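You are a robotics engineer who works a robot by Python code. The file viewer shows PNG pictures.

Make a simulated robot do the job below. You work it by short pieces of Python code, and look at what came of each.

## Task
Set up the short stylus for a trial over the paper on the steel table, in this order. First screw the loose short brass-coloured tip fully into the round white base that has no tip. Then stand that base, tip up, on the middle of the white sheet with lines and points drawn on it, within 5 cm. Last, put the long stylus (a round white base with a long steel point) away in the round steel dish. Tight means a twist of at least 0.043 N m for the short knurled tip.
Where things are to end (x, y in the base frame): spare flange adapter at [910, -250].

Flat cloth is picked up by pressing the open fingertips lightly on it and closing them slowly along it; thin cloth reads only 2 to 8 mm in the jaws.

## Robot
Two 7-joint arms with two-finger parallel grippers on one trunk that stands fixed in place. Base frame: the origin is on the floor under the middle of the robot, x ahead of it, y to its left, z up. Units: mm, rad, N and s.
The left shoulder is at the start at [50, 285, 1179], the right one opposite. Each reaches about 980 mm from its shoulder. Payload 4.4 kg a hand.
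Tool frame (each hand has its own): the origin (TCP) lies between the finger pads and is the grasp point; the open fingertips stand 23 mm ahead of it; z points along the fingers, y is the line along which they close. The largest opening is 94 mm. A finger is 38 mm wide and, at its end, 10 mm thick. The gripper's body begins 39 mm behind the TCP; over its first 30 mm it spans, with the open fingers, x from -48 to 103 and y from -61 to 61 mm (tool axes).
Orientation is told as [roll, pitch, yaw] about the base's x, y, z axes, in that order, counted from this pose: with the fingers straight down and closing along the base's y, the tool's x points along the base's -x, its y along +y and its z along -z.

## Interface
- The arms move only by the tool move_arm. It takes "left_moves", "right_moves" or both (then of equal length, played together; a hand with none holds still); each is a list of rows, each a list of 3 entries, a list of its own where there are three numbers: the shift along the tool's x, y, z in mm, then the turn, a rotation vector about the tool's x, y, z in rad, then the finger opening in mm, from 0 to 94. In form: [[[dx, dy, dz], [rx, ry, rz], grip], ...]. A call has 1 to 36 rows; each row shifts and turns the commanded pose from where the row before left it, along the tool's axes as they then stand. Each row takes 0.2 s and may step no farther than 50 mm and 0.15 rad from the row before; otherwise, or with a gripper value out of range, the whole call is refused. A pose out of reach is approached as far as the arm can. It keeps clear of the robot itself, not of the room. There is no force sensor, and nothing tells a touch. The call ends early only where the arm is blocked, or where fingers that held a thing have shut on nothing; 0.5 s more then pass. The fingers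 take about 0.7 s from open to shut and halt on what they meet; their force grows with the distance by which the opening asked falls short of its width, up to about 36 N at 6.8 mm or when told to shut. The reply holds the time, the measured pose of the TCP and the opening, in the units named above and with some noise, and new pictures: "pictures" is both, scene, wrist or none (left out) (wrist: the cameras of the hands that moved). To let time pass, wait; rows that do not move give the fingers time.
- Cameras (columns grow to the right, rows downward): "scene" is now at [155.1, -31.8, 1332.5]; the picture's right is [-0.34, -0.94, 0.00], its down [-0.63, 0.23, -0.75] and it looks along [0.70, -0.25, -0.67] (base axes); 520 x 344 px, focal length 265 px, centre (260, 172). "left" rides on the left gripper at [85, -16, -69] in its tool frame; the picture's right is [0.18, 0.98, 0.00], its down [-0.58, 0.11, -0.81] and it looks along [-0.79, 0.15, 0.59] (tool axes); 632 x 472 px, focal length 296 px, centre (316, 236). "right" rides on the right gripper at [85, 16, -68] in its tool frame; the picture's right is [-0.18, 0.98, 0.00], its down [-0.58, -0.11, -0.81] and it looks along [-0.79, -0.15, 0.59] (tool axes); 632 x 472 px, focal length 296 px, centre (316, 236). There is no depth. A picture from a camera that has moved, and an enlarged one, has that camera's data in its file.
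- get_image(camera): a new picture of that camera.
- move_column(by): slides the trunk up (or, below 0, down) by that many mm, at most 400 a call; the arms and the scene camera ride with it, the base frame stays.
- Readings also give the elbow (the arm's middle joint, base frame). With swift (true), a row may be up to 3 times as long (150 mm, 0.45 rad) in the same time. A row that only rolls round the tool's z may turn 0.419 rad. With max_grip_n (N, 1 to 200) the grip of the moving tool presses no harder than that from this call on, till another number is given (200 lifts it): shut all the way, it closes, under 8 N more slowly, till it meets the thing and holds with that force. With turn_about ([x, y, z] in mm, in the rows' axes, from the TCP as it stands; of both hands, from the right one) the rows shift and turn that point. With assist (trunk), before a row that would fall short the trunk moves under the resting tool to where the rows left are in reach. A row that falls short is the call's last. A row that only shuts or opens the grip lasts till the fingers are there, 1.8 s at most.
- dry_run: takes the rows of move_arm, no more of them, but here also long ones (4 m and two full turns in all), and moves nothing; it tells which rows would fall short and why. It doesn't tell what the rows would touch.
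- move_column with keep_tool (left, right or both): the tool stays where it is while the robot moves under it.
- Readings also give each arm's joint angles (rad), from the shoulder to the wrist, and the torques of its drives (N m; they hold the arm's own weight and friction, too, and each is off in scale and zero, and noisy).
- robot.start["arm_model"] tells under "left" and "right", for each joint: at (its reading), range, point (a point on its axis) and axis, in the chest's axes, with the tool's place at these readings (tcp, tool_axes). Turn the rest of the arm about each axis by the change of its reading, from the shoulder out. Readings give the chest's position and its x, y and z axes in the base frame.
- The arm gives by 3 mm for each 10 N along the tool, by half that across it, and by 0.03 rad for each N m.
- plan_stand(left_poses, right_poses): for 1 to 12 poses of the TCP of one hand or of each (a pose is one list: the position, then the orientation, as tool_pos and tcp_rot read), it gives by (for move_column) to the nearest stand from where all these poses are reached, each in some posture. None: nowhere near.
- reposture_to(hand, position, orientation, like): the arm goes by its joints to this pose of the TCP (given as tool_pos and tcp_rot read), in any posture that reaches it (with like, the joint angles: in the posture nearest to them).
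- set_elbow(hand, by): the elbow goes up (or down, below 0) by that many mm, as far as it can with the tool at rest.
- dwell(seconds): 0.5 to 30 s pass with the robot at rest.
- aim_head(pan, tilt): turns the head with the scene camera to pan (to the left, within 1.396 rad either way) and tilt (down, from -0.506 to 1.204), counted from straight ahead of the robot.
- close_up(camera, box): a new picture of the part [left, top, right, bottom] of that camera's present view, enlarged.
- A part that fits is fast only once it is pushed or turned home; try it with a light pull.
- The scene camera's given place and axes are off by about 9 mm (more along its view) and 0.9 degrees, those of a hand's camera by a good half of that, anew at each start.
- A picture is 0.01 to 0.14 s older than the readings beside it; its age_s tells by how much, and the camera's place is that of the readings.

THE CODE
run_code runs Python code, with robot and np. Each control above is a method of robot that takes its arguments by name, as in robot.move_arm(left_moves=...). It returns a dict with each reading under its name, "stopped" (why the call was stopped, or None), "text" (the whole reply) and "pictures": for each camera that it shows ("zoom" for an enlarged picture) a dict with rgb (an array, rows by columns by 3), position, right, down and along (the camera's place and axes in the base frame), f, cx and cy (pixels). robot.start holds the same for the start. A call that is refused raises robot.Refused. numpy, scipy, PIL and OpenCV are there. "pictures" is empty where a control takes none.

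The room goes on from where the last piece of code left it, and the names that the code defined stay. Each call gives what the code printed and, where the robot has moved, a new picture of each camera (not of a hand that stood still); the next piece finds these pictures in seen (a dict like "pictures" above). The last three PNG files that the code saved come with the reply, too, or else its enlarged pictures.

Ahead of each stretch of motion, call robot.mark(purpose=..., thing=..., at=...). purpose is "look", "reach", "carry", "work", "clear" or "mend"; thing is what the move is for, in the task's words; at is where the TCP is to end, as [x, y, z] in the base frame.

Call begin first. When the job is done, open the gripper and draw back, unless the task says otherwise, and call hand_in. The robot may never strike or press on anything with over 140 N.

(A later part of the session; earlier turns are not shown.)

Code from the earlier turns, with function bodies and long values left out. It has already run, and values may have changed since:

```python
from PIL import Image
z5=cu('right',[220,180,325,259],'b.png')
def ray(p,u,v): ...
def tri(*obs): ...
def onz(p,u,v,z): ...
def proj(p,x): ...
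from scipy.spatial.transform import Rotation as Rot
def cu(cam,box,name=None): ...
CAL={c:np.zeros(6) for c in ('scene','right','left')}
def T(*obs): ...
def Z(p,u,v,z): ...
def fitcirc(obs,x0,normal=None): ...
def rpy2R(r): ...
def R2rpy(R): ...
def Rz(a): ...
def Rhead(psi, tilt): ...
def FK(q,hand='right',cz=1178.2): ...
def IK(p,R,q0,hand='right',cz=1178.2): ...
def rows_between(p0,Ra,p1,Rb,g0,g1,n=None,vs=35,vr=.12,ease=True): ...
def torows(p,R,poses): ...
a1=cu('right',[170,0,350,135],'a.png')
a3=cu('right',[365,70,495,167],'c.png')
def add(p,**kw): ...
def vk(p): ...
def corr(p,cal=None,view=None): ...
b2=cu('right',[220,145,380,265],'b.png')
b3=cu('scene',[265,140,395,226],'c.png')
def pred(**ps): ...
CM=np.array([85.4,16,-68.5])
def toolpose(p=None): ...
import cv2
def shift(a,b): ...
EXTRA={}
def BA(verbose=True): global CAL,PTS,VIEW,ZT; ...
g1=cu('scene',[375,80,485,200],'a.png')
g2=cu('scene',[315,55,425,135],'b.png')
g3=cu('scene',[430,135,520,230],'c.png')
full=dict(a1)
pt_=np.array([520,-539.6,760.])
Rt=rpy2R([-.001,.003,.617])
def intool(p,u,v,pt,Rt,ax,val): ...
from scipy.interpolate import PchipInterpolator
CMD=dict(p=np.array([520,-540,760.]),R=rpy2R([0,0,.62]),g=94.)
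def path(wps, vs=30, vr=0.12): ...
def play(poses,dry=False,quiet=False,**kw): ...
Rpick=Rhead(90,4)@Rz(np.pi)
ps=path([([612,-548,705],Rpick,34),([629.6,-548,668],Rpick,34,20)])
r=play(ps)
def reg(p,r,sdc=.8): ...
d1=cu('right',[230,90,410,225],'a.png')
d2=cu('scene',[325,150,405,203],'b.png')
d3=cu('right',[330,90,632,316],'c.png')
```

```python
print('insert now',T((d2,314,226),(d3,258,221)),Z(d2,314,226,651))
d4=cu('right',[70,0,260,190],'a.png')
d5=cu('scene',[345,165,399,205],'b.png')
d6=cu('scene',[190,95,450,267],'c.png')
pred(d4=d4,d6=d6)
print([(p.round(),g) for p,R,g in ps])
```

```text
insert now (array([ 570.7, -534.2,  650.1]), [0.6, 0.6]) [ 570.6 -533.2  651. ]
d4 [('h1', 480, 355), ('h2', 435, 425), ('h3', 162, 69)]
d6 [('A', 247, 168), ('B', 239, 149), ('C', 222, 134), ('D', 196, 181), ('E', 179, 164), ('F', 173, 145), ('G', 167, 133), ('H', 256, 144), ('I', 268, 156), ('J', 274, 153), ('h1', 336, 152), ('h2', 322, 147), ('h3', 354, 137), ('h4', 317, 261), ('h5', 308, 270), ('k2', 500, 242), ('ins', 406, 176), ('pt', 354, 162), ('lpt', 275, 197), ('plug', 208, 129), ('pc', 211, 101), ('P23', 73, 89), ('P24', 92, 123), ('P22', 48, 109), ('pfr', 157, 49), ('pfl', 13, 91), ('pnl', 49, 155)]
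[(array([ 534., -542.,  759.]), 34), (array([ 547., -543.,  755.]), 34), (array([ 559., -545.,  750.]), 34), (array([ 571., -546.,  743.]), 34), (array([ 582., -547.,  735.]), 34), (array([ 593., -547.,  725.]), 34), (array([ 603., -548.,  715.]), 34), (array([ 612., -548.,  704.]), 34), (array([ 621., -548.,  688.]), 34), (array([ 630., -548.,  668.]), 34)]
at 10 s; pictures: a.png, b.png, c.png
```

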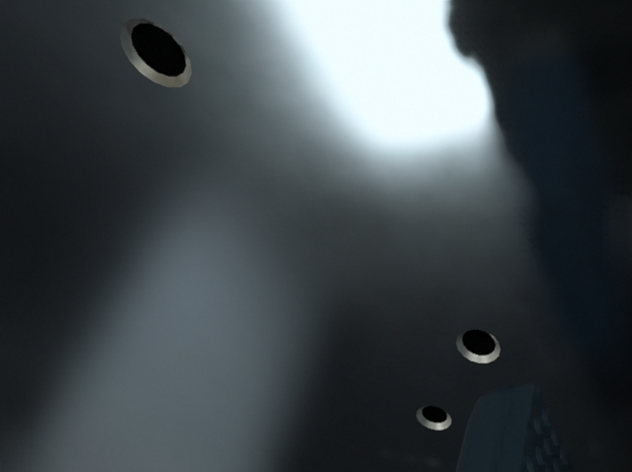

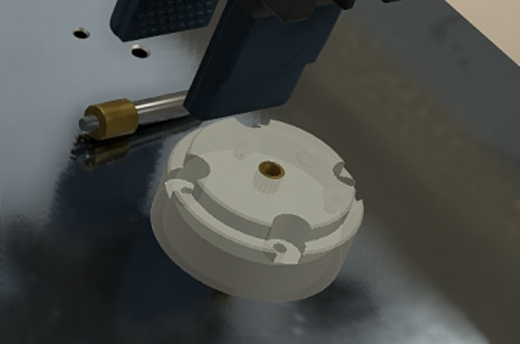

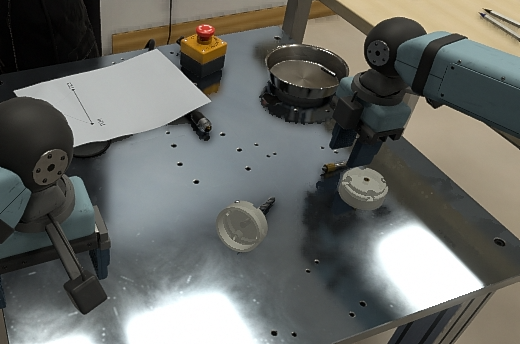

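```python
add(d4,h1=(478.5,346),h2=(434,417.5),h3=(156.5,52.5));add(d1,pt=(236,78));add(d3,h4=(392.5,343),h5=(397,363),ins2=(258,221))
add(d5,ins2=(271.5,170),h1=(141.5,51),h2=(81,33.5))
BA(False)
pt_=CMD['p'];
def truetool(p):
    # tool pose of a hand picture after the fit's per-view correction
    z={c:np.zeros(6) for c in CAL};return toolpose(corr(p,z))
pt_,Rt=truetool(d1);print(pt_,Rot.from_matrix(Rt@CMD['R'].T).as_rotvec(),PTS['pt'],PTS['ins2'])
for nm,p,u,v in [('R end inner',d1,413,172),('R end outer',d1,505,168),('R step in',d1,545,299),('R step out',d1,573,302),('R top',d3,172,337),('mount',d3,190,342),('L end inner',d1,84,228)]:
    print(nm,intool(p,u,v,pt_,Rt,0,19))
for nm,p,u,v in [('L end edge',d1,90,240),('L end edge',d1,135,340),('L end edge',d1,179,440),('L front edge',d1,70,300),('L front edge',d1,45,460)]:
    print(nm,intool(p,u,v,pt_,Rt,1,-16.8))
print('pt in tool',Rt.T@(PTS['pt']-pt_))
print('collar top',Z(d1,304,335,ZT+7),T((d1,304,335),(b2,229,147),(a1,410,340)),'thread end',T((b2,301,173),(a1,455,362),(z5,521,300),(d5,85,124)))
print('scene finger corners',intool(d5,184,114,pt_,Rt,1,25),intool(d5,283,104,pt_,Rt,1,25),intool(d2,200,128,pt_,Rt,1,-17),intool(d2,268,117,pt_,Rt,1,-17))
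```

```text
{'scene': array([ -1.077, -10.333,  10.444,   0.001,   0.005,  -0.007]), 'right': array([ 1.467, -0.957,  0.274, -0.006,  0.007,  0.006]), 'left': array([-3.441, -1.689, -2.545, -0.003, -0.003, -0.003])} 619.6969753450909 sd right [0.921 1.86  1.531 0.001 0.003 0.002] zt 2.2050905907092178 ins [ 557.863 -592.929  650.569] [0.933 0.8   2.226] cost 56.97142108327604 206
[ 629.337 -548.805  667.27 ] [ 0.     0.003 -0.003] [ 630.396 -566.201  623.281] [ 571.185 -533.36   650.551]
R end inner [19.  17.6 22.2]
R end outer [19.  26.6 20.5]
R step in [19.  27.8  1.3]
R step out [19.  30.1  0.4]
R top [ 19.   30.3 -27.1]
mount [ 19.   32.2 -28.1]
L end inner [ 19.  -17.6  21.7]
L end edge [ 18.8 -16.8  19.7]
L end edge [  3.6 -16.8  20. ]
L end edge [-15.  -16.8  19.9]
L front edge [ 20.9 -16.8   8.4]
L front edge [ 20.3 -16.8 -11.1]
pt in tool [20.426 -1.225 42.662]
collar top [ 630.2 -525.1  626.7] (array([ 630.3, -524.2,  626. ]), [0.0, 0.5, 0.5]) thread end (array([ 630.1, -506.6,  627.6]), [0.2, 0.1, 0.1, 0.1])
scene finger corners [-24.9  25.   18.7] [19.7 25.  24.3] [-20.6 -17.   20.7] [ 19.5 -17.   22.3]
at 10 s; pictures: none, as the robot has not moved
```

```python
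robot.mark(purpose='reach',thing='short brass-coloured tip',at=[630.6,-547,643.5])
r=play([(np.array([630.3,-547.5,666.]),Rpick,18),(np.array([630.6,-547.2,661.]),Rpick,18),(np.array([630.6,-547,654.]),Rpick,18),(np.array([630.6,-547,648.]),Rpick,18),(np.array([630.6,-547,645.]),Rpick,18),(np.array([630.6,-547,643.7]),Rpick,18)])
e1=cu('right',[230,125,410,260],'a.png');reg(e1,r)
e2=cu('scene',[340,158,394,194],'b.png')
e3=cu('right',[20,20,260,200],'c.png')
print(toolpose(e1)[0]);pred(e1=e1,e3=e3)
```

```text
stopped None t 11.6 cmd [ 630.6 -547.   643.7] read [631.5, -547.9, 644.0] rot err [ 0.001  0.001 -0.004] grip 17.6
  q [0.838, 0.979, -0.976, 1.286, 1.283, -1.412, -1.363] tq [21.18, 9.74, 9.64, 4.9, 0.38, 0.32, -0.08] elbow [242.3, -624.3, 869.9] chest [0.1, 0.4, 1028.8]
[ 631.058 -548.223  643.974]
e1 [('pt', 249, 90)]
e3 [('h1', 543, 408), ('h3', 143, 97)]
at 12 s; pictures: scene, right, a.png, b.png, c.png
```

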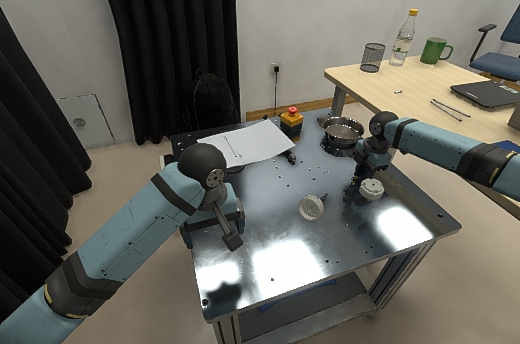

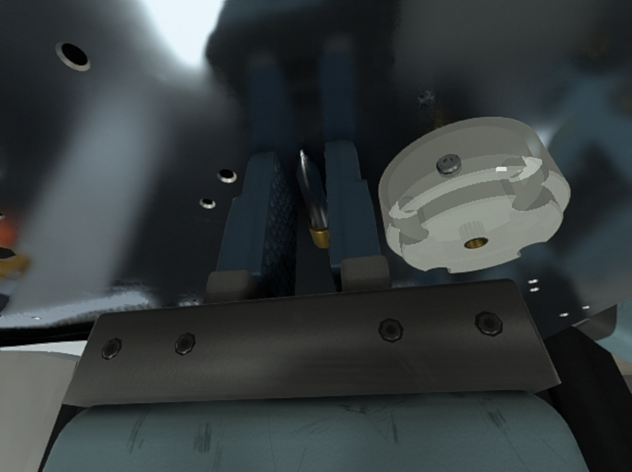

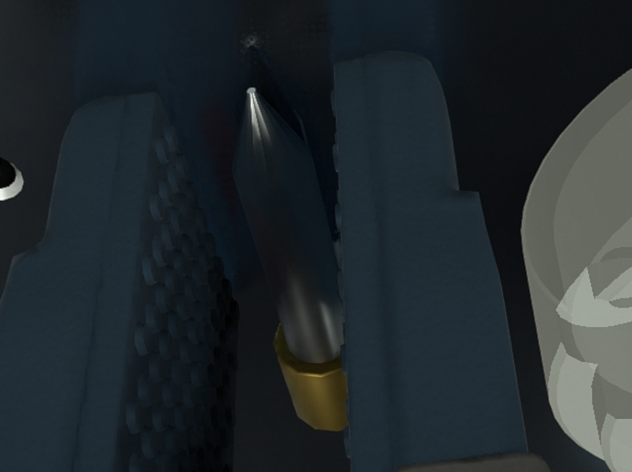

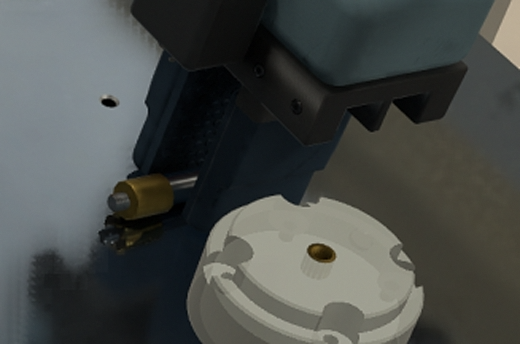

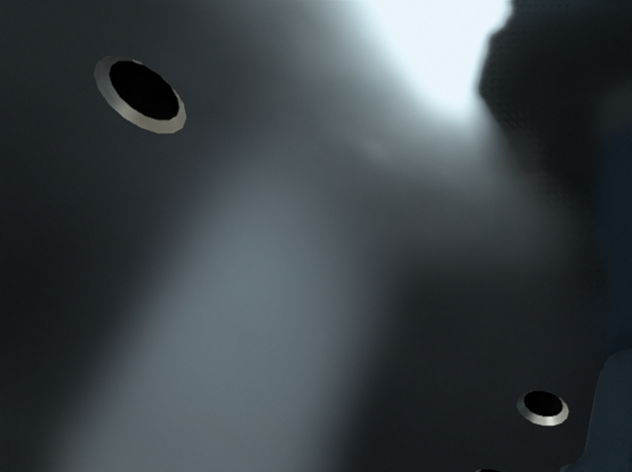

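```python
add(e1,pt=(251,90));add(e3,h1=(543,408),h3=(140.5,95))
e4=cu('right',[430,205,560,302]);Image.fromarray(e4['rgb']).save('c.png')
r=play([(np.array([630.6,-547,643.4]),Rpick,14),(np.array([630.6,-547,643.4]),Rpick,0),(np.array([630.6,-547,643.4]),Rpick,0)],max_grip_n=30)
if 5<r['right_gripper_width']<11:
    robot.mark(purpose='carry',thing='short brass-coloured tip',at=[552,-533,695])
    r=play([(np.array([630.6,-547,z]),Rpick,0) for z in (647,656,670,685)])
f1=cu('right',[230,125,410,260],'a.png');reg(f1,r)
f2=cu('scene',[340,148,394,184],'b.png')
```

```text
stopped None t 12.8 cmd [ 630.6 -547.   643.4] read [630.0, -547.0, 644.4] rot err [-0.004 -0.     0.002] grip 7.9
  q [0.836, 0.981, -0.977, 1.292, 1.279, -1.408, -1.365] tq [20.55, 10.87, 9.28, 4.61, 0.2, -0.07, -0.17] elbow [238.6, -624.8, 869.4] chest [0.1, 0.5, 1028.8]
stopped None t 14.1 cmd [ 630.6 -547.   685. ] read [630.0, -546.5, 685.5] rot err [-0.004 -0.     0.002] grip 7.9
  q [0.871, 1.012, -0.955, 1.347, 1.295, -1.477, -1.342] tq [22.78, 11.13, 11.42, 4.3, 0.13, -0.03, -0.14] elbow [238.3, -634.1, 883.1] chest [0.5, 0.2, 1028.8]
at 14 s; pictures: scene, right, c.png, a.png, b.png
```

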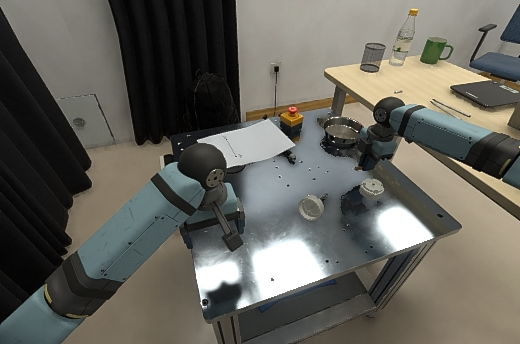

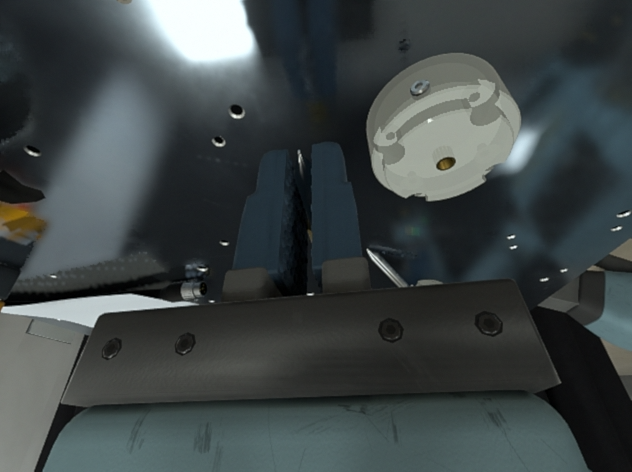

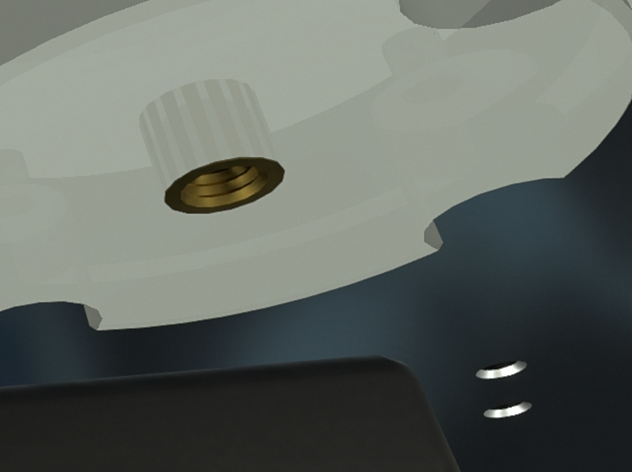

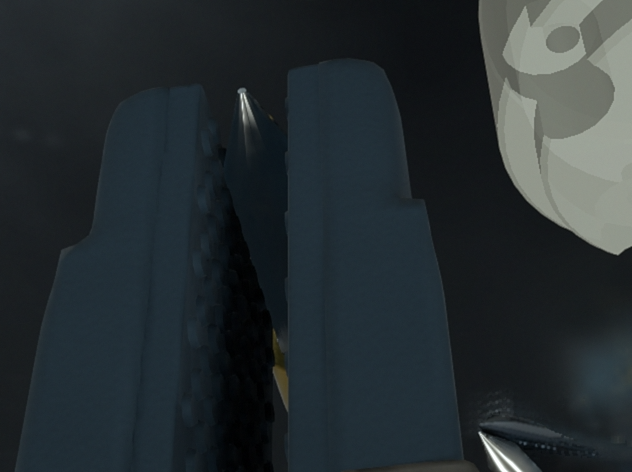

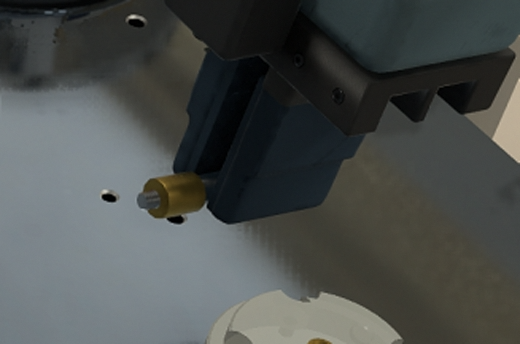

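```python
add(e4,ins2=(224.5,185),h4=(501.5,369),h5=(507.5,409.5))
BA(False);print(PTS['ins2'])
pt_,Rt=truetool(e1);print('pt in tool',Rt.T@(PTS['pt']-pt_),'thread',Rt.T@(T((b2,301,173),(a1,455,362),(z5,521,300),(d5,85,124))[0]-pt_))
pt_,Rt=toolpose(f1);print(intool(f1,241.5,90.5,pt_,Rt,0,19.8))
H=PTS['ins2'].copy();TE=np.array([-40,0,19.3])
def inspose(psi,gap,H_=None):
    R=Rhead(psi,90);return (H if H_ is None else H_)+[0,0,gap]-R@TE,R
p1,R1=inspose(10,7)
def slerp(Ra,Rb,a): return Ra@Rot.from_rotvec(Rot.from_matrix(Ra.T@Rb).as_rotvec()*a).as_matrix()
ps=path([([600,-538,722],slerp(Rpick,R1,.45),0),(p1+[0,0,18],R1,0),(p1,R1,0,8)],vr=.14)
play(ps,dry=True)
play(ps+[inspose(a,0)+(0,) for a in range(5,-60,-8)],dry=True)
q=np.array(r['right_joint angles'])
for p,R,g in ps+[inspose(a,0)+(0,) for a in range(5,-60,-8)]:
    q,e=IK(p,R,q,cz=1029);print(p.round(),'cam',(p+R@[112,16,-85]).round(),'wrist',(p-162*R[:,2]).round(),'thread',(p+R@TE).round(),q.round(2),FK(q,cz=1029)[2][3].round())
```

```text
{'scene': array([ -0.998, -10.413,  10.454,   0.001,   0.005,  -0.007]), 'right': array([ 1.523, -1.005,  0.195, -0.006,  0.006,  0.007]), 'left': array([-3.511, -1.69 , -2.634, -0.003, -0.003, -0.003])} 619.8108801758655 sd right [0.86  1.853 1.471 0.001 0.003 0.002] zt 2.188124947557122 ins [ 557.73  -592.916  650.687] [0.87  0.687 2.211] cost 58.82815249067782 224
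[ 571.083 -533.347  650.694]
pt in tool [19.795  0.874 18.953] thread [-39.947   1.326  18.959]
[19.8 -0.1 19. ]
19 every row is in reach
28 every row is in reach
[ 627. -545.  692.] cam [ 613. -658.  776.] wrist [ 614. -546.  854.] thread [ 625. -505.  673.] [ 0.87  1.05 -0.98  1.43  1.23 -1.41 -1.36] [ 227. -641.  894.]
[ 623. -544.  700.] cam [ 611. -652.  790.] wrist [ 596. -534.  859.] thread [ 620. -505.  677.] [ 0.86  1.09 -1.    1.51  1.16 -1.34 -1.37] [ 215. -650.  902.]
[ 619. -542.  706.] cam [ 607. -645.  803.] wrist [ 578. -525.  862.] thread [ 615. -506.  681.] [ 0.85  1.13 -1.02  1.59  1.08 -1.27 -1.38] [ 203. -657.  910.]
[ 615. -541.  712.] cam [ 603. -637.  815.] wrist [ 560. -516.  862.] thread [ 611. -507.  684.] [ 0.84  1.17 -1.03  1.66  0.99 -1.2  -1.39] [ 191. -664.  917.]
[ 611. -540.  717.] cam [ 597. -630.  825.] wrist [ 541. -510.  860.] thread [ 606. -508.  686.] [ 0.82  1.2  -1.05  1.72  0.89 -1.13 -1.39] [ 180. -670.  923.]
[ 607. -539.  720.] cam [ 590. -622.  833.] wrist [ 523. -505.  854.] thread [ 602. -510.  687.] [ 0.8   1.24 -1.06  1.77  0.78 -1.05 -1.39] [ 168. -675.  928.]
[ 602. -538.  722.] cam [ 582. -615.  839.] wrist [ 505. -502.  846.] thread [ 599. -512.  686.] [ 0.77  1.27 -1.07  1.82  0.65 -0.98 -1.38] [ 156. -680.  933.]
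[ 598. -538.  722.] cam [ 573. -608.  842.] wrist [ 487. -502.  835.] thread [ 595. -514.  684.] [ 0.73  1.29 -1.07  1.85  0.51 -0.89 -1.35] [ 145. -684.  938.]
[ 592. -538.  722.] cam [ 562. -601.  845.] wrist [ 470. -503.  823.] thread [ 591. -517.  683.] [ 0.69  1.32 -1.07  1.88  0.35 -0.82 -1.31] [ 134. -687.  942.]
[ 585. -537.  722.] cam [ 550. -595.  846.] wrist [ 453. -506.  809.] thread [ 586. -519.  681.] [ 0.63  1.35 -1.07  1.9   0.17 -0.74 -1.24] [ 124. -690.  946.]
[ 578. -537.  721.] cam [ 537. -589.  846.] wrist [ 437. -511.  796.] thread [ 581. -522.  680.] [ 0.58  1.37 -1.06  1.91 -0.04 -0.68 -1.15] [ 114. -692.  949.]
[ 571. -537.  721.] cam [ 524. -583.  846.] wrist [ 422. -518.  781.] thread [ 577. -524.  678.] [ 0.51  1.39 -1.05  1.92 -0.28 -0.63 -1.03] [ 106. -694.  952.]
[ 565. -537.  720.] cam [ 510. -579.  844.] wrist [ 410. -526.  767.] thread [ 573. -527.  677.] [ 0.45  1.4  -1.03  1.91 -0.53 -0.6  -0.9 ] [  99. -695.  953.]
[ 559. -537.  719.] cam [ 497. -574.  841.] wrist [ 401. -535.  752.] thread [ 570. -529.  677.] [ 0.4   1.4  -1.02  1.89 -0.8  -0.59 -0.75] [  94. -696.  954.]
[ 555. -537.  718.] cam [ 486. -571.  837.] wrist [ 395. -545.  738.] thread [ 569. -531.  676.] [ 0.37  1.4  -1.02  1.87 -1.06 -0.6  -0.6 ] [  92. -696.  953.]
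[ 553. -537.  717.] cam [ 476. -568.  832.] wrist [ 392. -557.  724.] thread [ 570. -532.  676.] [ 0.36  1.4  -1.03  1.83 -1.31 -0.63 -0.47] [  91. -695.  950.]
[ 552. -537.  715.] cam [ 471. -567.  827.] wrist [ 393. -565.  715.] thread [ 571. -533.  675.] [ 0.36  1.39 -1.04  1.8  -1.46 -0.66 -0.4 ] [  92. -694.  946.]
[ 552. -537.  707.] cam [ 471. -567.  819.] wrist [ 393. -565.  707.] thread [ 571. -533.  667.] [ 0.35  1.38 -1.04  1.78 -1.47 -0.66 -0.39] [  94. -693.  941.]
[ 552. -537.  698.] cam [ 471. -567.  810.] wrist [ 393. -565.  698.] thread [ 571. -533.  658.] [ 0.35  1.36 -1.04  1.76 -1.49 -0.67 -0.38] [  95. -692.  934.]
[ 552. -535.  691.] cam [ 469. -558.  803.] wrist [ 390. -549.  691.] thread [ 571. -533.  651.] [ 0.33  1.34 -1.04  1.78 -1.34 -0.72 -0.53] [  97. -689.  925.]
[ 552. -532.  691.] cam [ 466. -544.  803.] wrist [ 390. -524.  691.] thread [ 571. -533.  651.] [ 0.33  1.31 -1.03  1.82 -1.13 -0.81 -0.73] [ 100. -686.  915.]
[ 552. -530.  691.] cam [ 466. -529.  803.] wrist [ 393. -499.  691.] thread [ 571. -533.  651.] [ 0.33  1.28 -1.02  1.85 -0.97 -0.93 -0.89] [ 105. -681.  901.]
[ 553. -527.  691.] cam [ 467. -515.  803.] wrist [ 400. -474.  691.] thread [ 571. -533.  651.] [ 0.33  1.23 -1.    1.86 -0.85 -1.06 -1.01] [ 112. -674.  884.]
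[ 554. -525.  691.] cam [ 471. -500.  803.] wrist [ 410. -451.  691.] thread [ 571. -533.  651.] [ 0.34  1.17 -0.98  1.87 -0.77 -1.19 -1.11] [ 120. -665.  865.]
[ 555. -522.  691.] cam [ 476. -487.  803.] wrist [ 423. -429.  691.] thread [ 571. -533.  651.] [ 0.34  1.11 -0.95  1.86 -0.71 -1.32 -1.19] [ 128. -654.  844.]
[ 557. -520.  691.] cam [ 484. -474.  803.] wrist [ 438. -410.  691.] thread [ 571. -533.  651.] [ 0.34  1.04 -0.91  1.84 -0.68 -1.45 -1.26] [ 138. -640.  822.]
[ 559. -518.  691.] cam [ 493. -462.  803.] wrist [ 457. -392.  691.] thread [ 571. -533.  651.] [ 0.35  0.97 -0.87  1.8  -0.67 -1.57 -1.33] [ 147. -622.  799.]
[ 561. -517.  691.] cam [ 504. -452.  803.] wrist [ 478. -378.  691.] thread [ 571. -533.  651.] [ 0.35  0.89 -0.81  1.76 -0.68 -1.68 -1.39] [ 157. -602.  776.]
at 14 s; pictures: scene
```

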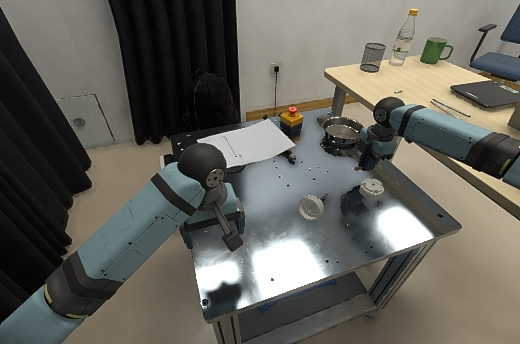

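```python
robot.mark(purpose='carry',thing='short brass-coloured tip',at=inspose(10,0)[0].tolist())
r=play(ps)
h1_=cu('right',[200,110,440,290],'a.png');reg(h1_,r)
h2_=cu('scene',[342,158,402,198],'b.png')
h3_=cu('scene',[260,110,520,282],'c.png')
pred(h1_=h1_,h2_=h2_);print(toolpose(h1_)[0])
```

```text
stopped None t 18.3 cmd [ 552.1 -536.7  697.7] read [553.0, -536.2, 696.6] rot err [-0.001  0.001  0.001] grip 7.9
  q [0.269, 1.349, -0.951, 1.763, -1.501, -0.646, -0.387] tq [11.49, 18.28, 10.25, 4.48, -0.27, -1.39, -0.09] elbow [91.0, -693.6, 929.0] chest [0.3, 0.3, 1028.8]
h1_ [('A', 23, 146), ('B', 84, 66), ('C', 101, 0), ('H', 165, 57), ('I', 153, 113), ('J', 188, 108), ('h1', 466, 160), ('h2', 420, 125), ('pt', 498, 237), ('ins2', 328, 366)]
h2_ [('h1', 141, 109), ('h2', 82, 91), ('h3', 222, 47), ('ins', 444, 213), ('pt', 221, 153), ('ins2', 272, 228)]
[ 552.172 -538.105  697.   ]
at 18 s; pictures: scene, right, a.png, b.png, c.png
```

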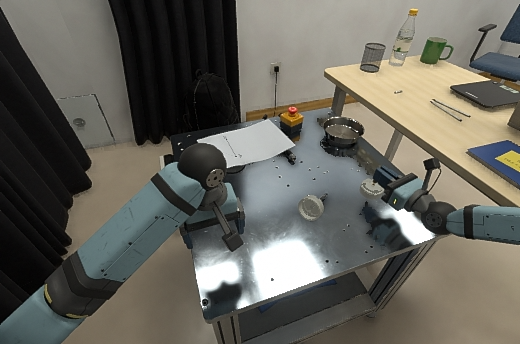

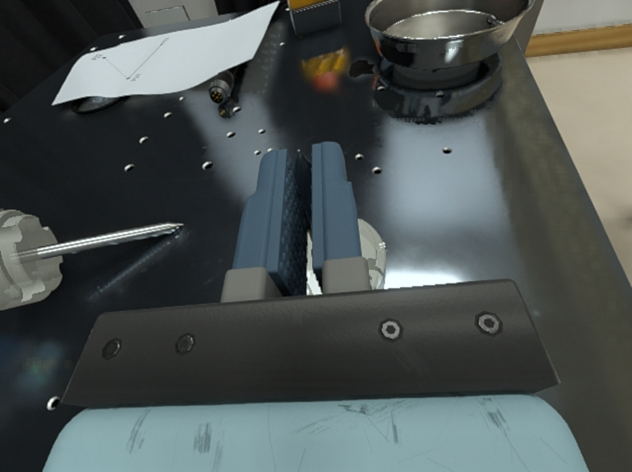

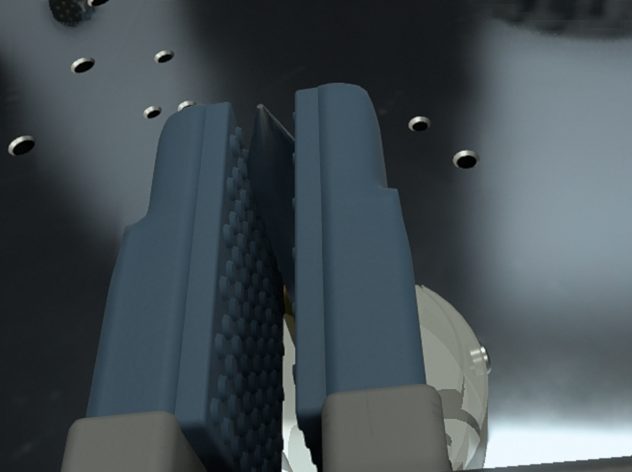

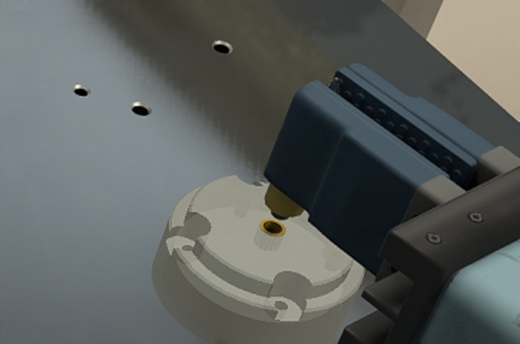

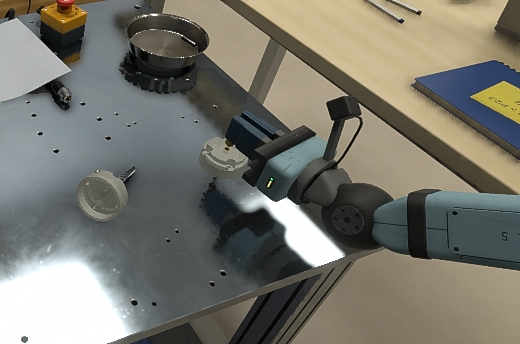

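```python
add(h1_,A=(21.5,145),B=(83,65.5),H=(164,56.5),I=(152,112),h1=(466.5,159.5),h2=(419.5,124))
h4_=cu('right',[400,110,505,189],'b.png')
h5_=cu('right',[0,350,105,429],'c.png')
pred(h4_=h4_,h5_=h5_)
def circ(c,r,n=np.array([0,0,1.]),N=48):
    a=np.cross(n,[1,.1,.2]);a/=np.linalg.norm(a);b=np.cross(n,a)
    return [c+r*(np.cos(t)*a+np.sin(t)*b) for t in np.linspace(0,2*np.pi,N)]
def overlay(p,curves,name,box=None,k=4,gain=1.3):
    q=corr(p);im=np.clip(p['rgb']*gain,0,255).astype(np.uint8)
    if box is None: box=[0,0,im.shape[1],im.shape[0]]
    im=cv2.resize(im[box[1]:box[3],box[0]:box[2]],None,fx=k,fy=k,interpolation=cv2.INTER_CUBIC)
    for c,col in curves:
        for x in c:
            uv=(proj(q,x)-box[:2])*k-.5;cv2.circle(im,(int(round(uv[0])),int(round(uv[1]))),1,col,-1)
    Image.fromarray(im).save(name)
def avgcu(cam,box,n=6):
    ps_=[cu(cam,box) for i in range(n)];p=ps_[0];p['rgb']=np.mean([x['rgb'] for x in ps_],0).astype(np.uint8);return p
def tipcurves(e,n=np.array([0,0,1.])):
    return [(circ(e,2.9,n,20),(255,0,0)),(circ(e+n*4.6,6.8,n,36),(0,255,0)),(circ(e+n*18.5,6.8,n,36),(0,255,0)),([e+n*59.7],(255,0,0))]
h6_=avgcu('scene',[342,158,402,198])
overlay(h6_,tipcurves(H+[0,0,7])+[(circ(H,4.3,N=24),(0,200,255))],'a.png',[230,60,370,250],5,1.6)
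```

```text
h4_ [('h3', 283, 246)]
h5_ [('h4', 534, 246), ('h5', 325, 313)]
at 18 s; pictures: b.png, c.png, a.png
```

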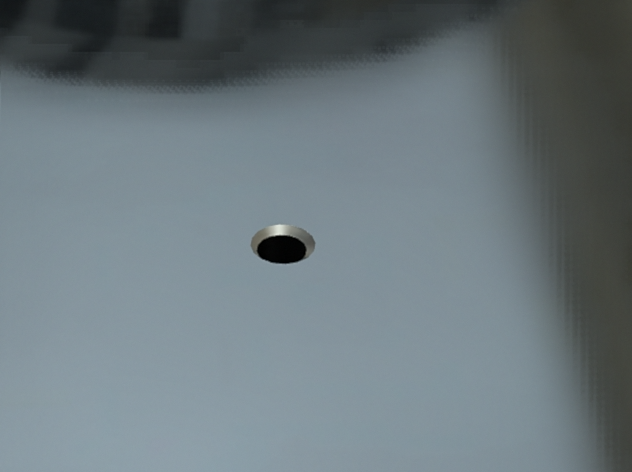

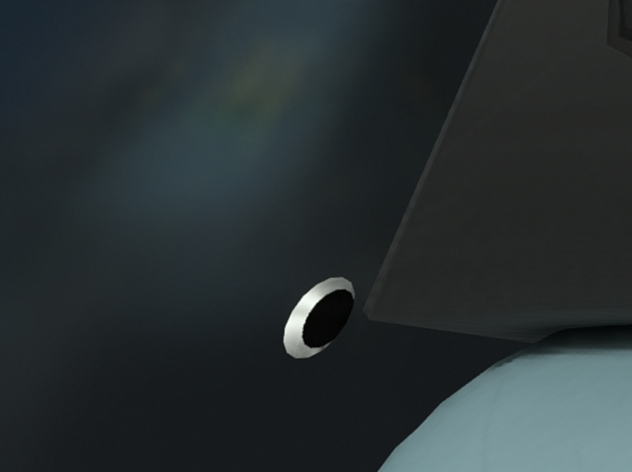

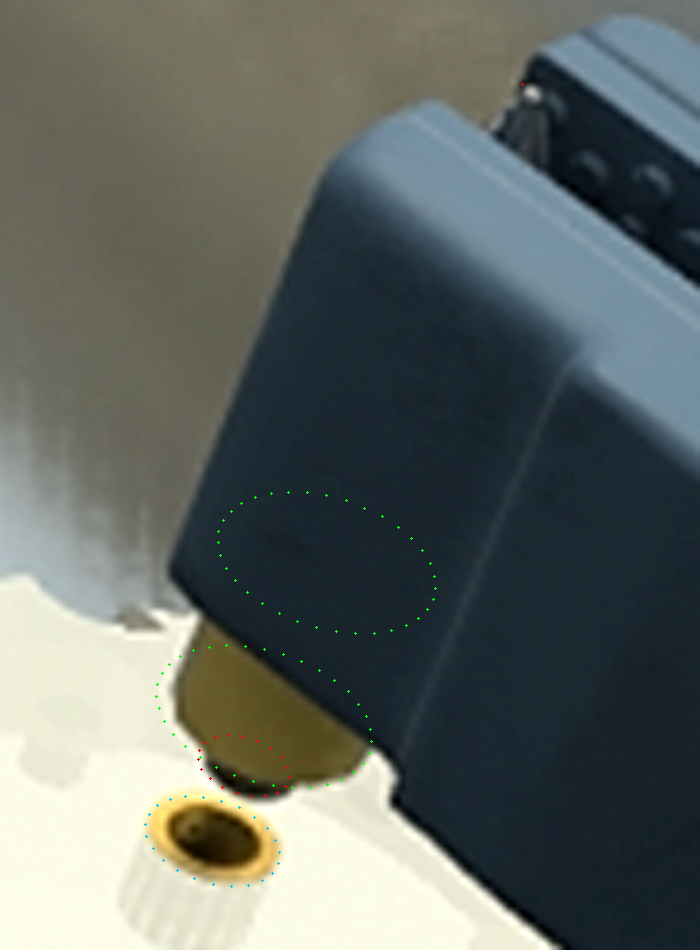

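```python
add(h4_,h3=(283,244));add(h5_,h5=(319,318));add(h6_,ins2=(230+213/5-.5,60+839/5-.5),h1=(141,108.5),h2=(81,90),h3=(222,46.5))
add(h6_,ptH=(230+532/5-.5,60+93/5-.5));add(h1_,ptH=(260,106))
BA(False);H=PTS['ins2'].copy();print(H,PTS['ptH'],PTS['ptH']-H)
pt_,Rt=truetool(h1_);print(pt_-CMD['p'],Rot.from_matrix(Rt@CMD['R'].T).as_rotvec(),Rt.T@(PTS['ptH']-pt_))
print('thread end by scene',[Z(h6_,230+250/5-.5,60+772/5-.5,z)-H for z in (H[2]+6.5,H[2]+7,H[2]+7.5)])
k1=cu('right',[0,180,200,330],'a.png')
k2=cu('right',[350,0,550,150],'b.png')
k3=cu('right',[40,0,300,195],'c.png')
```

```text
{'scene': array([ -0.406, -10.751,  10.903,  -0.   ,   0.004,  -0.008]), 'right': array([ 1.303, -0.753,  0.828, -0.006,  0.008,  0.006]), 'left': array([-3.54 , -1.931, -2.675, -0.003, -0.002, -0.004])} 619.8576226685951 sd right [0.454 0.346 0.831 0.001 0.001 0.001] zt 0.5657744208208385 ins [ 558.173 -592.419  650.7  ] [0.592 0.445 0.679] cost 63.048333635555046 255
[ 571.382 -532.894  650.721] [ 571.143 -533.708  716.537] [-0.239 -0.814 65.816]
[ 0.317 -0.53  -0.565] [-0.001  0.001 -0.   ] [19.436 -0.201 19.048]
thread end by scene [array([-0.482, -0.406,  6.479]), array([-0.782,  0.094,  6.979]), array([-1.182,  0.594,  7.479])]
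at 18 s; pictures: a.png, b.png, c.png
```

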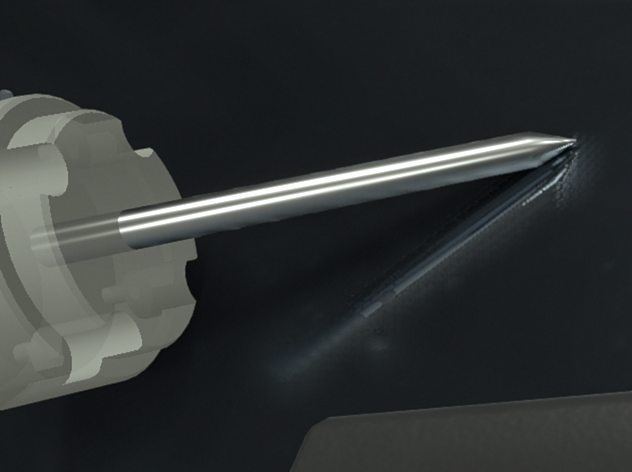

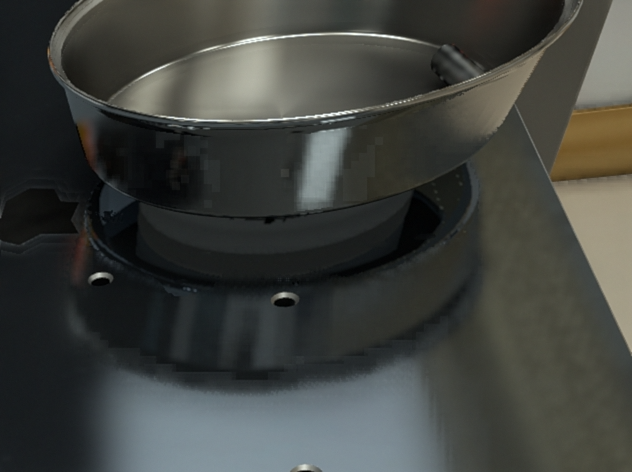

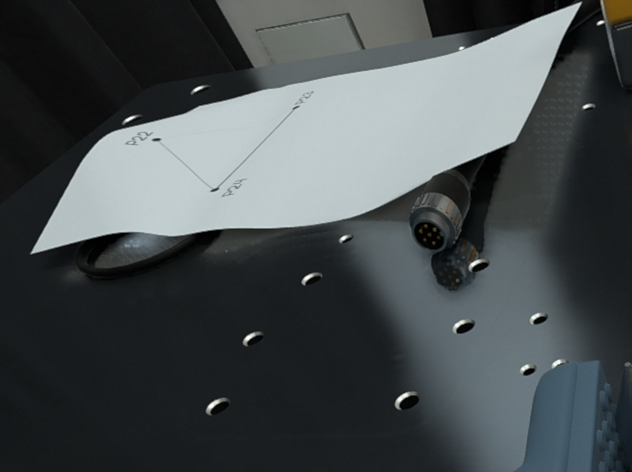

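```python
HC=CMD['p']+CMD['R']@TE+[.3,.7,-6.4]   # hole mouth in commanded coordinates
print(HC)
def at(psi,gap,g=0): return inspose(psi,gap,HC)+(g,)
r=play([at(10,4),at(10,1.5),at(10,0),at(10,-.8)])
m1=avgcu('scene',[342,158,402,198])
overlay(m1,tipcurves(H+[0,0,-.8])+[(circ(H,4.3,N=24),(0,200,255))],'a.png',[210,70,370,270],4,1.6)
```

```text
[ 571.383 -532.647  651.294]
stopped None t 19.2 cmd [ 552.4 -536.   690.5] read [552.3, -535.8, 692.3] rot err [-0.     0.001 -0.002] grip 7.9
  q [0.267, 1.337, -0.953, 1.754, -1.51, -0.649, -0.386] tq [9.99, 16.16, 8.68, 3.72, -0.36, -0.77, -0.13] elbow [91.9, -690.9, 923.0] chest [0.1, 0.5, 1028.9]
at 19 s; pictures: scene, right, a.png
```

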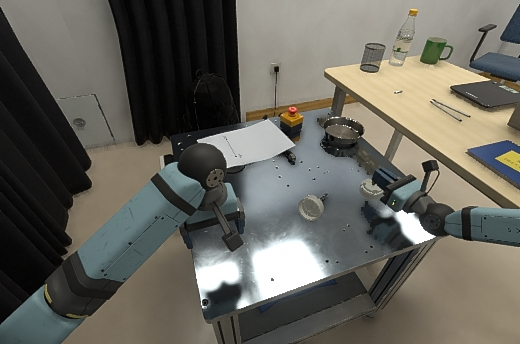

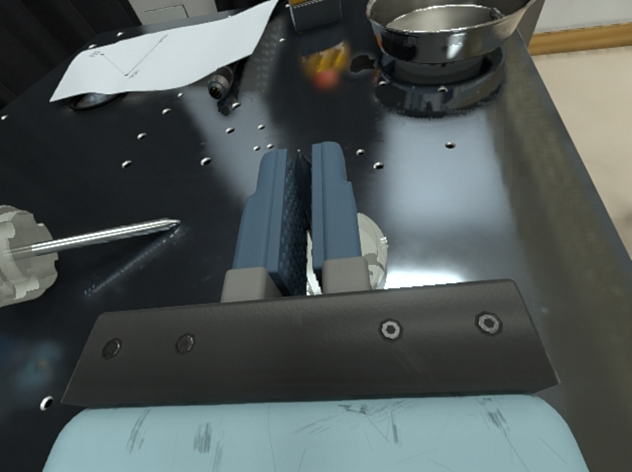

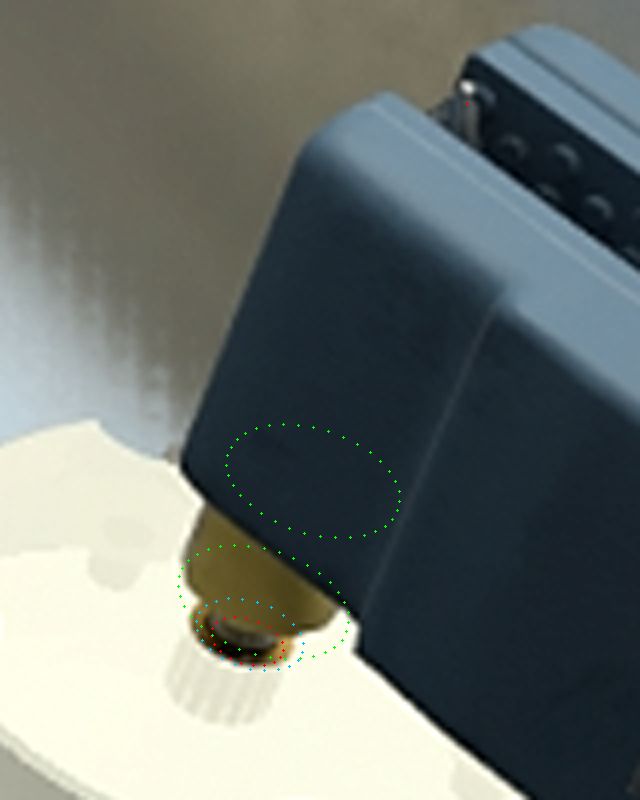

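```python
print(m1['position'],h6_['position'])
m2=avgcu('scene',[342,158,402,198],10);print(m2['position'])
def crop(p,box,k=6,gain=1.5):
    return cv2.resize(np.clip(p['rgb'][box[1]:box[3],box[0]:box[2]]*gain,0,255).astype(np.uint8),None,fx=k,fy=k,interpolation=cv2.INTER_CUBIC)
Image.fromarray(np.hstack([crop(h6_,[240,170,320,260],7),crop(m2,[240,170,320,260],7)])).save('a.png')
def tshift(a,b,c,w=14,s=30):
    A=np.float32(a['rgb'].mean(2));B=np.float32(b['rgb'].mean(2));u,v=c
    x0,y0=max(0,u-w-s),max(0,v-w-s)
    m=cv2.matchTemplate(B[y0:v+w+s,x0:u+w+s],A[v-w:v+w,u-w:u+w],cv2.TM_CCOEFF_NORMED)
    j,i=np.unravel_index(m.argmax(),m.shape)
    sub=lambda l,c,r:.5*(l-r)/(l-2*c+r)
    return np.array([x0+i+sub(*m[j,i-1:i+2])-(u-w),y0+j+sub(*m[j-1:j+2,i])-(v-w)]).round(2),round(float(m.max()),2)
for nm,c in (('hole',(141,108)),('base notch',(182,243)),('base notch2',(283,305)),('point',(336,80)),('finger',(310,90))): print(nm,tshift(h6_,m2,c))
q=corr(h6_);print('px per mm',[(proj(q,PTS['ptH']+d)-proj(q,PTS['ptH'])).round(2) for d in np.eye(3)])
m3=cu('right',[200,110,440,290],'b.png')
for nm,c in (('B',(83,65)),('h1',(466,159)),('pt',(260,106))): print(nm,tshift(h1_,m3,c))
q=corr(h1_);print('px per mm hand',[(proj(q,PTS['h1']-d)-proj(q,PTS['h1'])).round(2) for d in np.eye(3)])
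```

```text
[ 154.9  -31.6 1181.9] [ 155.2  -31.9 1181.8]
[ 154.9  -31.6 1181.9]
hole (array([-0.26,  0.42]), 0.97)
base notch (array([-2.16,  0.04]), 0.98)
base notch2 (array([-2.63,  0.05]), 0.98)
point (array([-9.6 , 12.89]), 0.97)
finger (array([-9.58, 12.98]), 0.99)
px per mm [array([-2.08, -1.95]), array([-2.61,  0.68]), array([ 0.99, -2.41])]
B (array([ -2.24, -11.  ]), 0.99)
h1 (array([  4.97, -12.71]), 0.98)
pt (array([-0.01,  0.02]), 0.99)
px per mm hand [array([-0.16,  2.37]), array([ 3.46, -0.08]), array([0.05, 2.53])]
at 19 s; pictures: a.png, b.png
```

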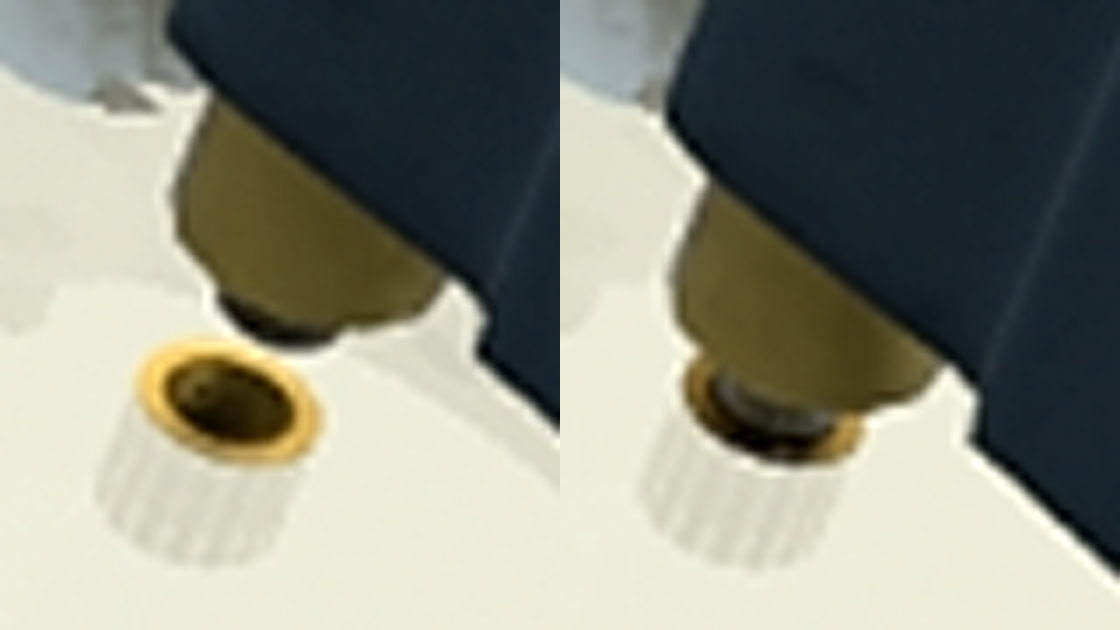

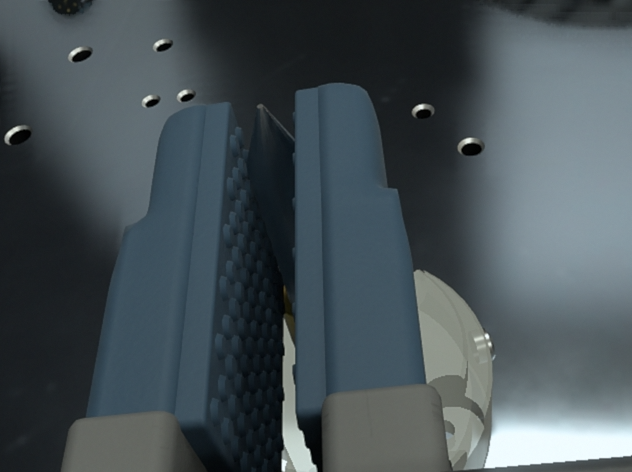

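```python
add(k1,lpt=(575,142),lroot=(128,231));add(a3,lroot=(406,237))
add(k3,P22=(156,139.5),P23=(296,107),P24=(215,189),pc=(517,141),pnl=(30,254),pfr=(582,2),A=(407,401),B=(464,326),D=(218,406),E=(253,339),F=(312,279),H=(539,318))
BA(False)
LP=PTS['lpt'];LR=PTS['lroot'];LA=(LP-LR)/np.linalg.norm(LP-LR);print(LP,LR,LA,np.linalg.norm(LP-LR),np.degrees(np.arctan2(LA[1],LA[0])),np.degrees(np.arcsin(LA[2])))
print({n:PTS[n].round(1) for n in ('P22','P23','P24','pc','pnl','pfr','pfl')})
cv=[(circ(LR,27,LA),(255,0,0)),(circ(LR-LA*8,32,LA),(0,255,0)),(circ(LR-LA*31,32,LA),(0,255,0))]
overlay(a3,cv,'a.png',k=1);overlay(b3,cv,'b.png',[100,190,280,340],3)
turn=[at(a,-1-(10-a)/360) for a in np.linspace(10,-55,11)[1:]]
play(turn,dry=True)
for p,R,g in turn[-3:]:
    w=p-162*R[:,2];print(w.round(),min(np.linalg.norm(x-w) for c,_ in cv for x in c))
```

```text
{'scene': array([ -0.308, -10.632,  10.998,   0.   ,   0.004,  -0.009]), 'right': array([ 1.306, -0.831,  0.888, -0.006,  0.008,  0.006]), 'left': array([-3.765, -2.483, -2.455, -0.003, -0.002, -0.005])} 619.803293499371 sd right [0.321 0.318 0.819 0.001 0.001 0.001] zt 0.548806405548707 ins [ 558.147 -592.408  650.655] [0.51  0.442 0.66 ] cost 79.568730470045 282
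[ 606.915 -409.301  621.163] [ 560.302 -336.719  648.623] [ 0.515 -0.802 -0.303] 90.52572152617407 -57.29042448835082 -17.658344871613316
{'P22': array([ 904.7, -140. ,  637.1]), 'P23': array([ 967.9, -199.4,  622.2]), 'P24': array([ 856.7, -204.3,  624.8]), 'pc': array([ 828. , -409.8,  642.2]), 'pnl': array([ 798.2, -118.1,  628.1]), 'pfr': array([1036.1, -389.6,  633.4]), 'pfl': array([1000.5,  -95.7,  621.3])}
10 every row is in reach
[ 437. -411.  690.] 117.68295248046552
[ 451. -397.  690.] 98.21898259886791
[ 467. -384.  690.] 78.53559343101365
at 19 s; pictures: scene, a.png, b.png
```

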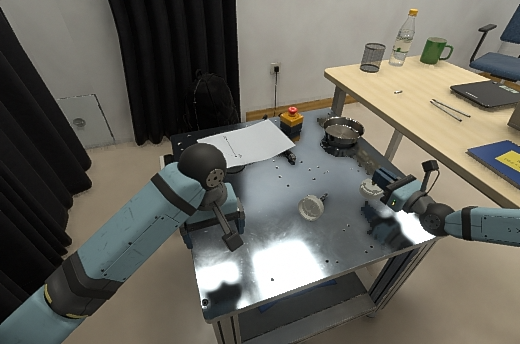

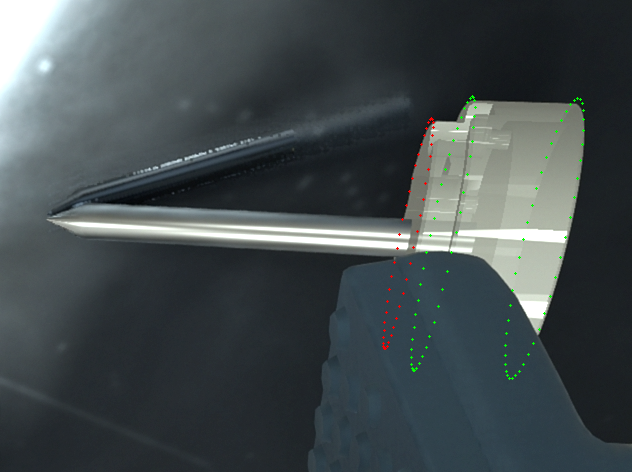

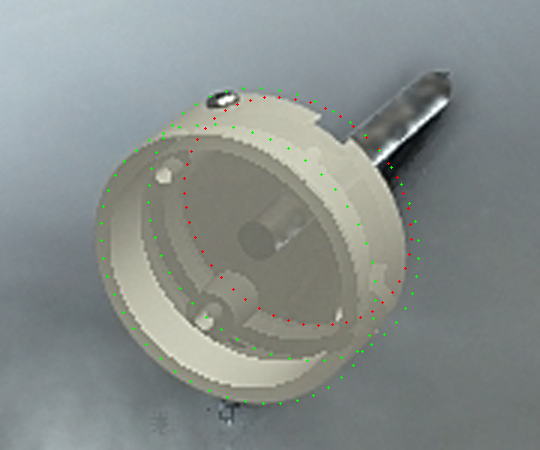

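```python
robot.mark(purpose='work',thing='short brass-coloured tip',at=turn[-1][0].tolist())
r=play(turn)
n1=avgcu('scene',[342,158,402,198]);Image.fromarray(n1['rgb']).save('a.png')
n2=cu('right',[200,110,440,290],'b.png')
n3=cu('scene',[260,110,520,282],'c.png')
```

```text
stopped None t 21.6 cmd [ 560.3 -516.8  690.1] read [558.8, -515.3, 690.6] rot err [-0.004  0.006 -0.002] grip 7.9
  q [0.356, 0.934, -0.852, 1.785, -0.67, -1.634, -1.363] tq [14.51, 12.13, 8.15, 7.28, -0.66, -0.07, -0.14] elbow [154.1, -615.8, 787.4] chest [0.2, 0.7, 1029.7]
at 22 s; pictures: scene, right, a.png, b.png, c.png
```

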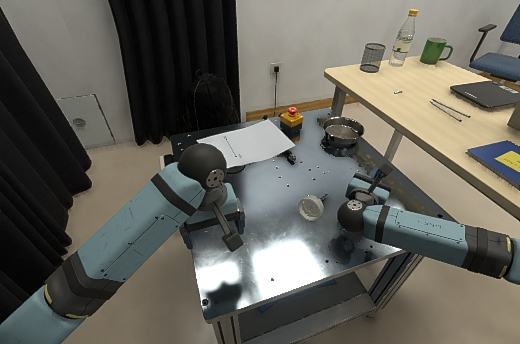

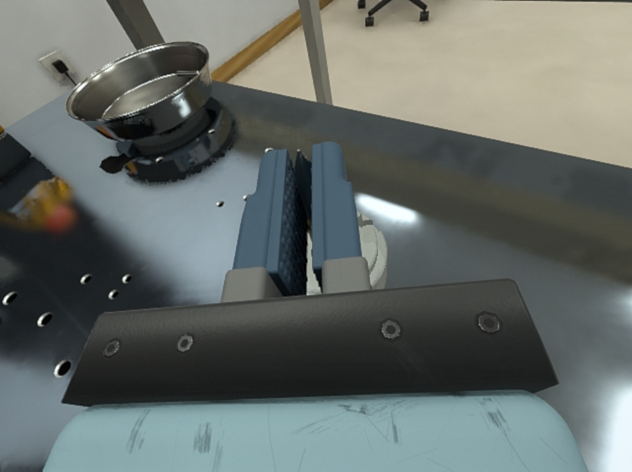

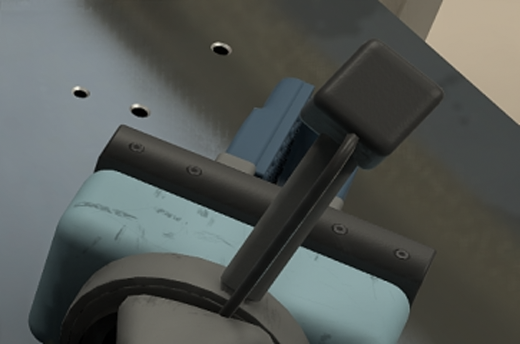

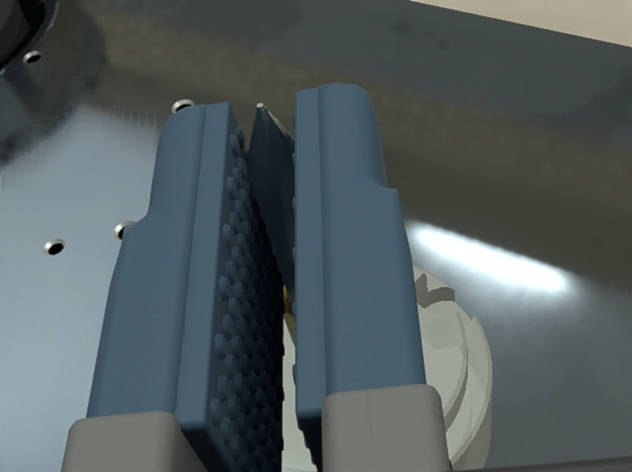

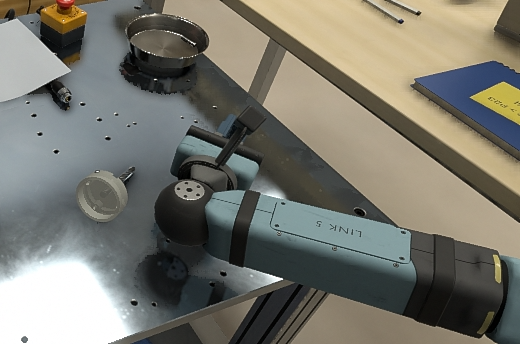

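```python
n4=cu('right',[50,25,250,175],'c.png');reg(n4,r)
n5=cu('right',[0,255,180,390],'b.png');pred(n2=n2,n5=n5)
robot.mark(purpose='reach',thing='knurled collar of the short brass-coloured tip',at=[571,-532,681])
r=play([(CMD['p'],CMD['R'],22)])
o1=cu('right',[200,110,440,290],'a.png')
print(tshift(n2,o1,(262,112),w=10))
```

```text
n2 [('h1', 123, 233), ('h2', 51, 249), ('h3', 180, 108), ('ins', 521, 177), ('pt', 227, 238), ('ins2', 324, 354), ('ptH', 249, 69)]
n5 [('A', 210, 406), ('B', 150, 231), ('C', 27, 156), ('H', 295, 89), ('I', 391, 144), ('J', 439, 88)]
stopped None t 22.2 cmd [ 560.3 -516.8  690.1] read [559.0, -515.6, 691.2] rot err [ 0.004  0.002 -0.003] grip 21.7
  q [0.354, 0.93, -0.85, 1.785, -0.665, -1.634, -1.358] tq [15.49, 12.75, 9.33, 8.09, -1.35, -0.21, -0.03] elbow [155.1, -612.2, 787.3] chest [0.2, 0.6, 1029.7]
(array([  3.68, -11.01]), 0.92)
at 22 s; pictures: scene, right, c.png, b.png, a.png
```

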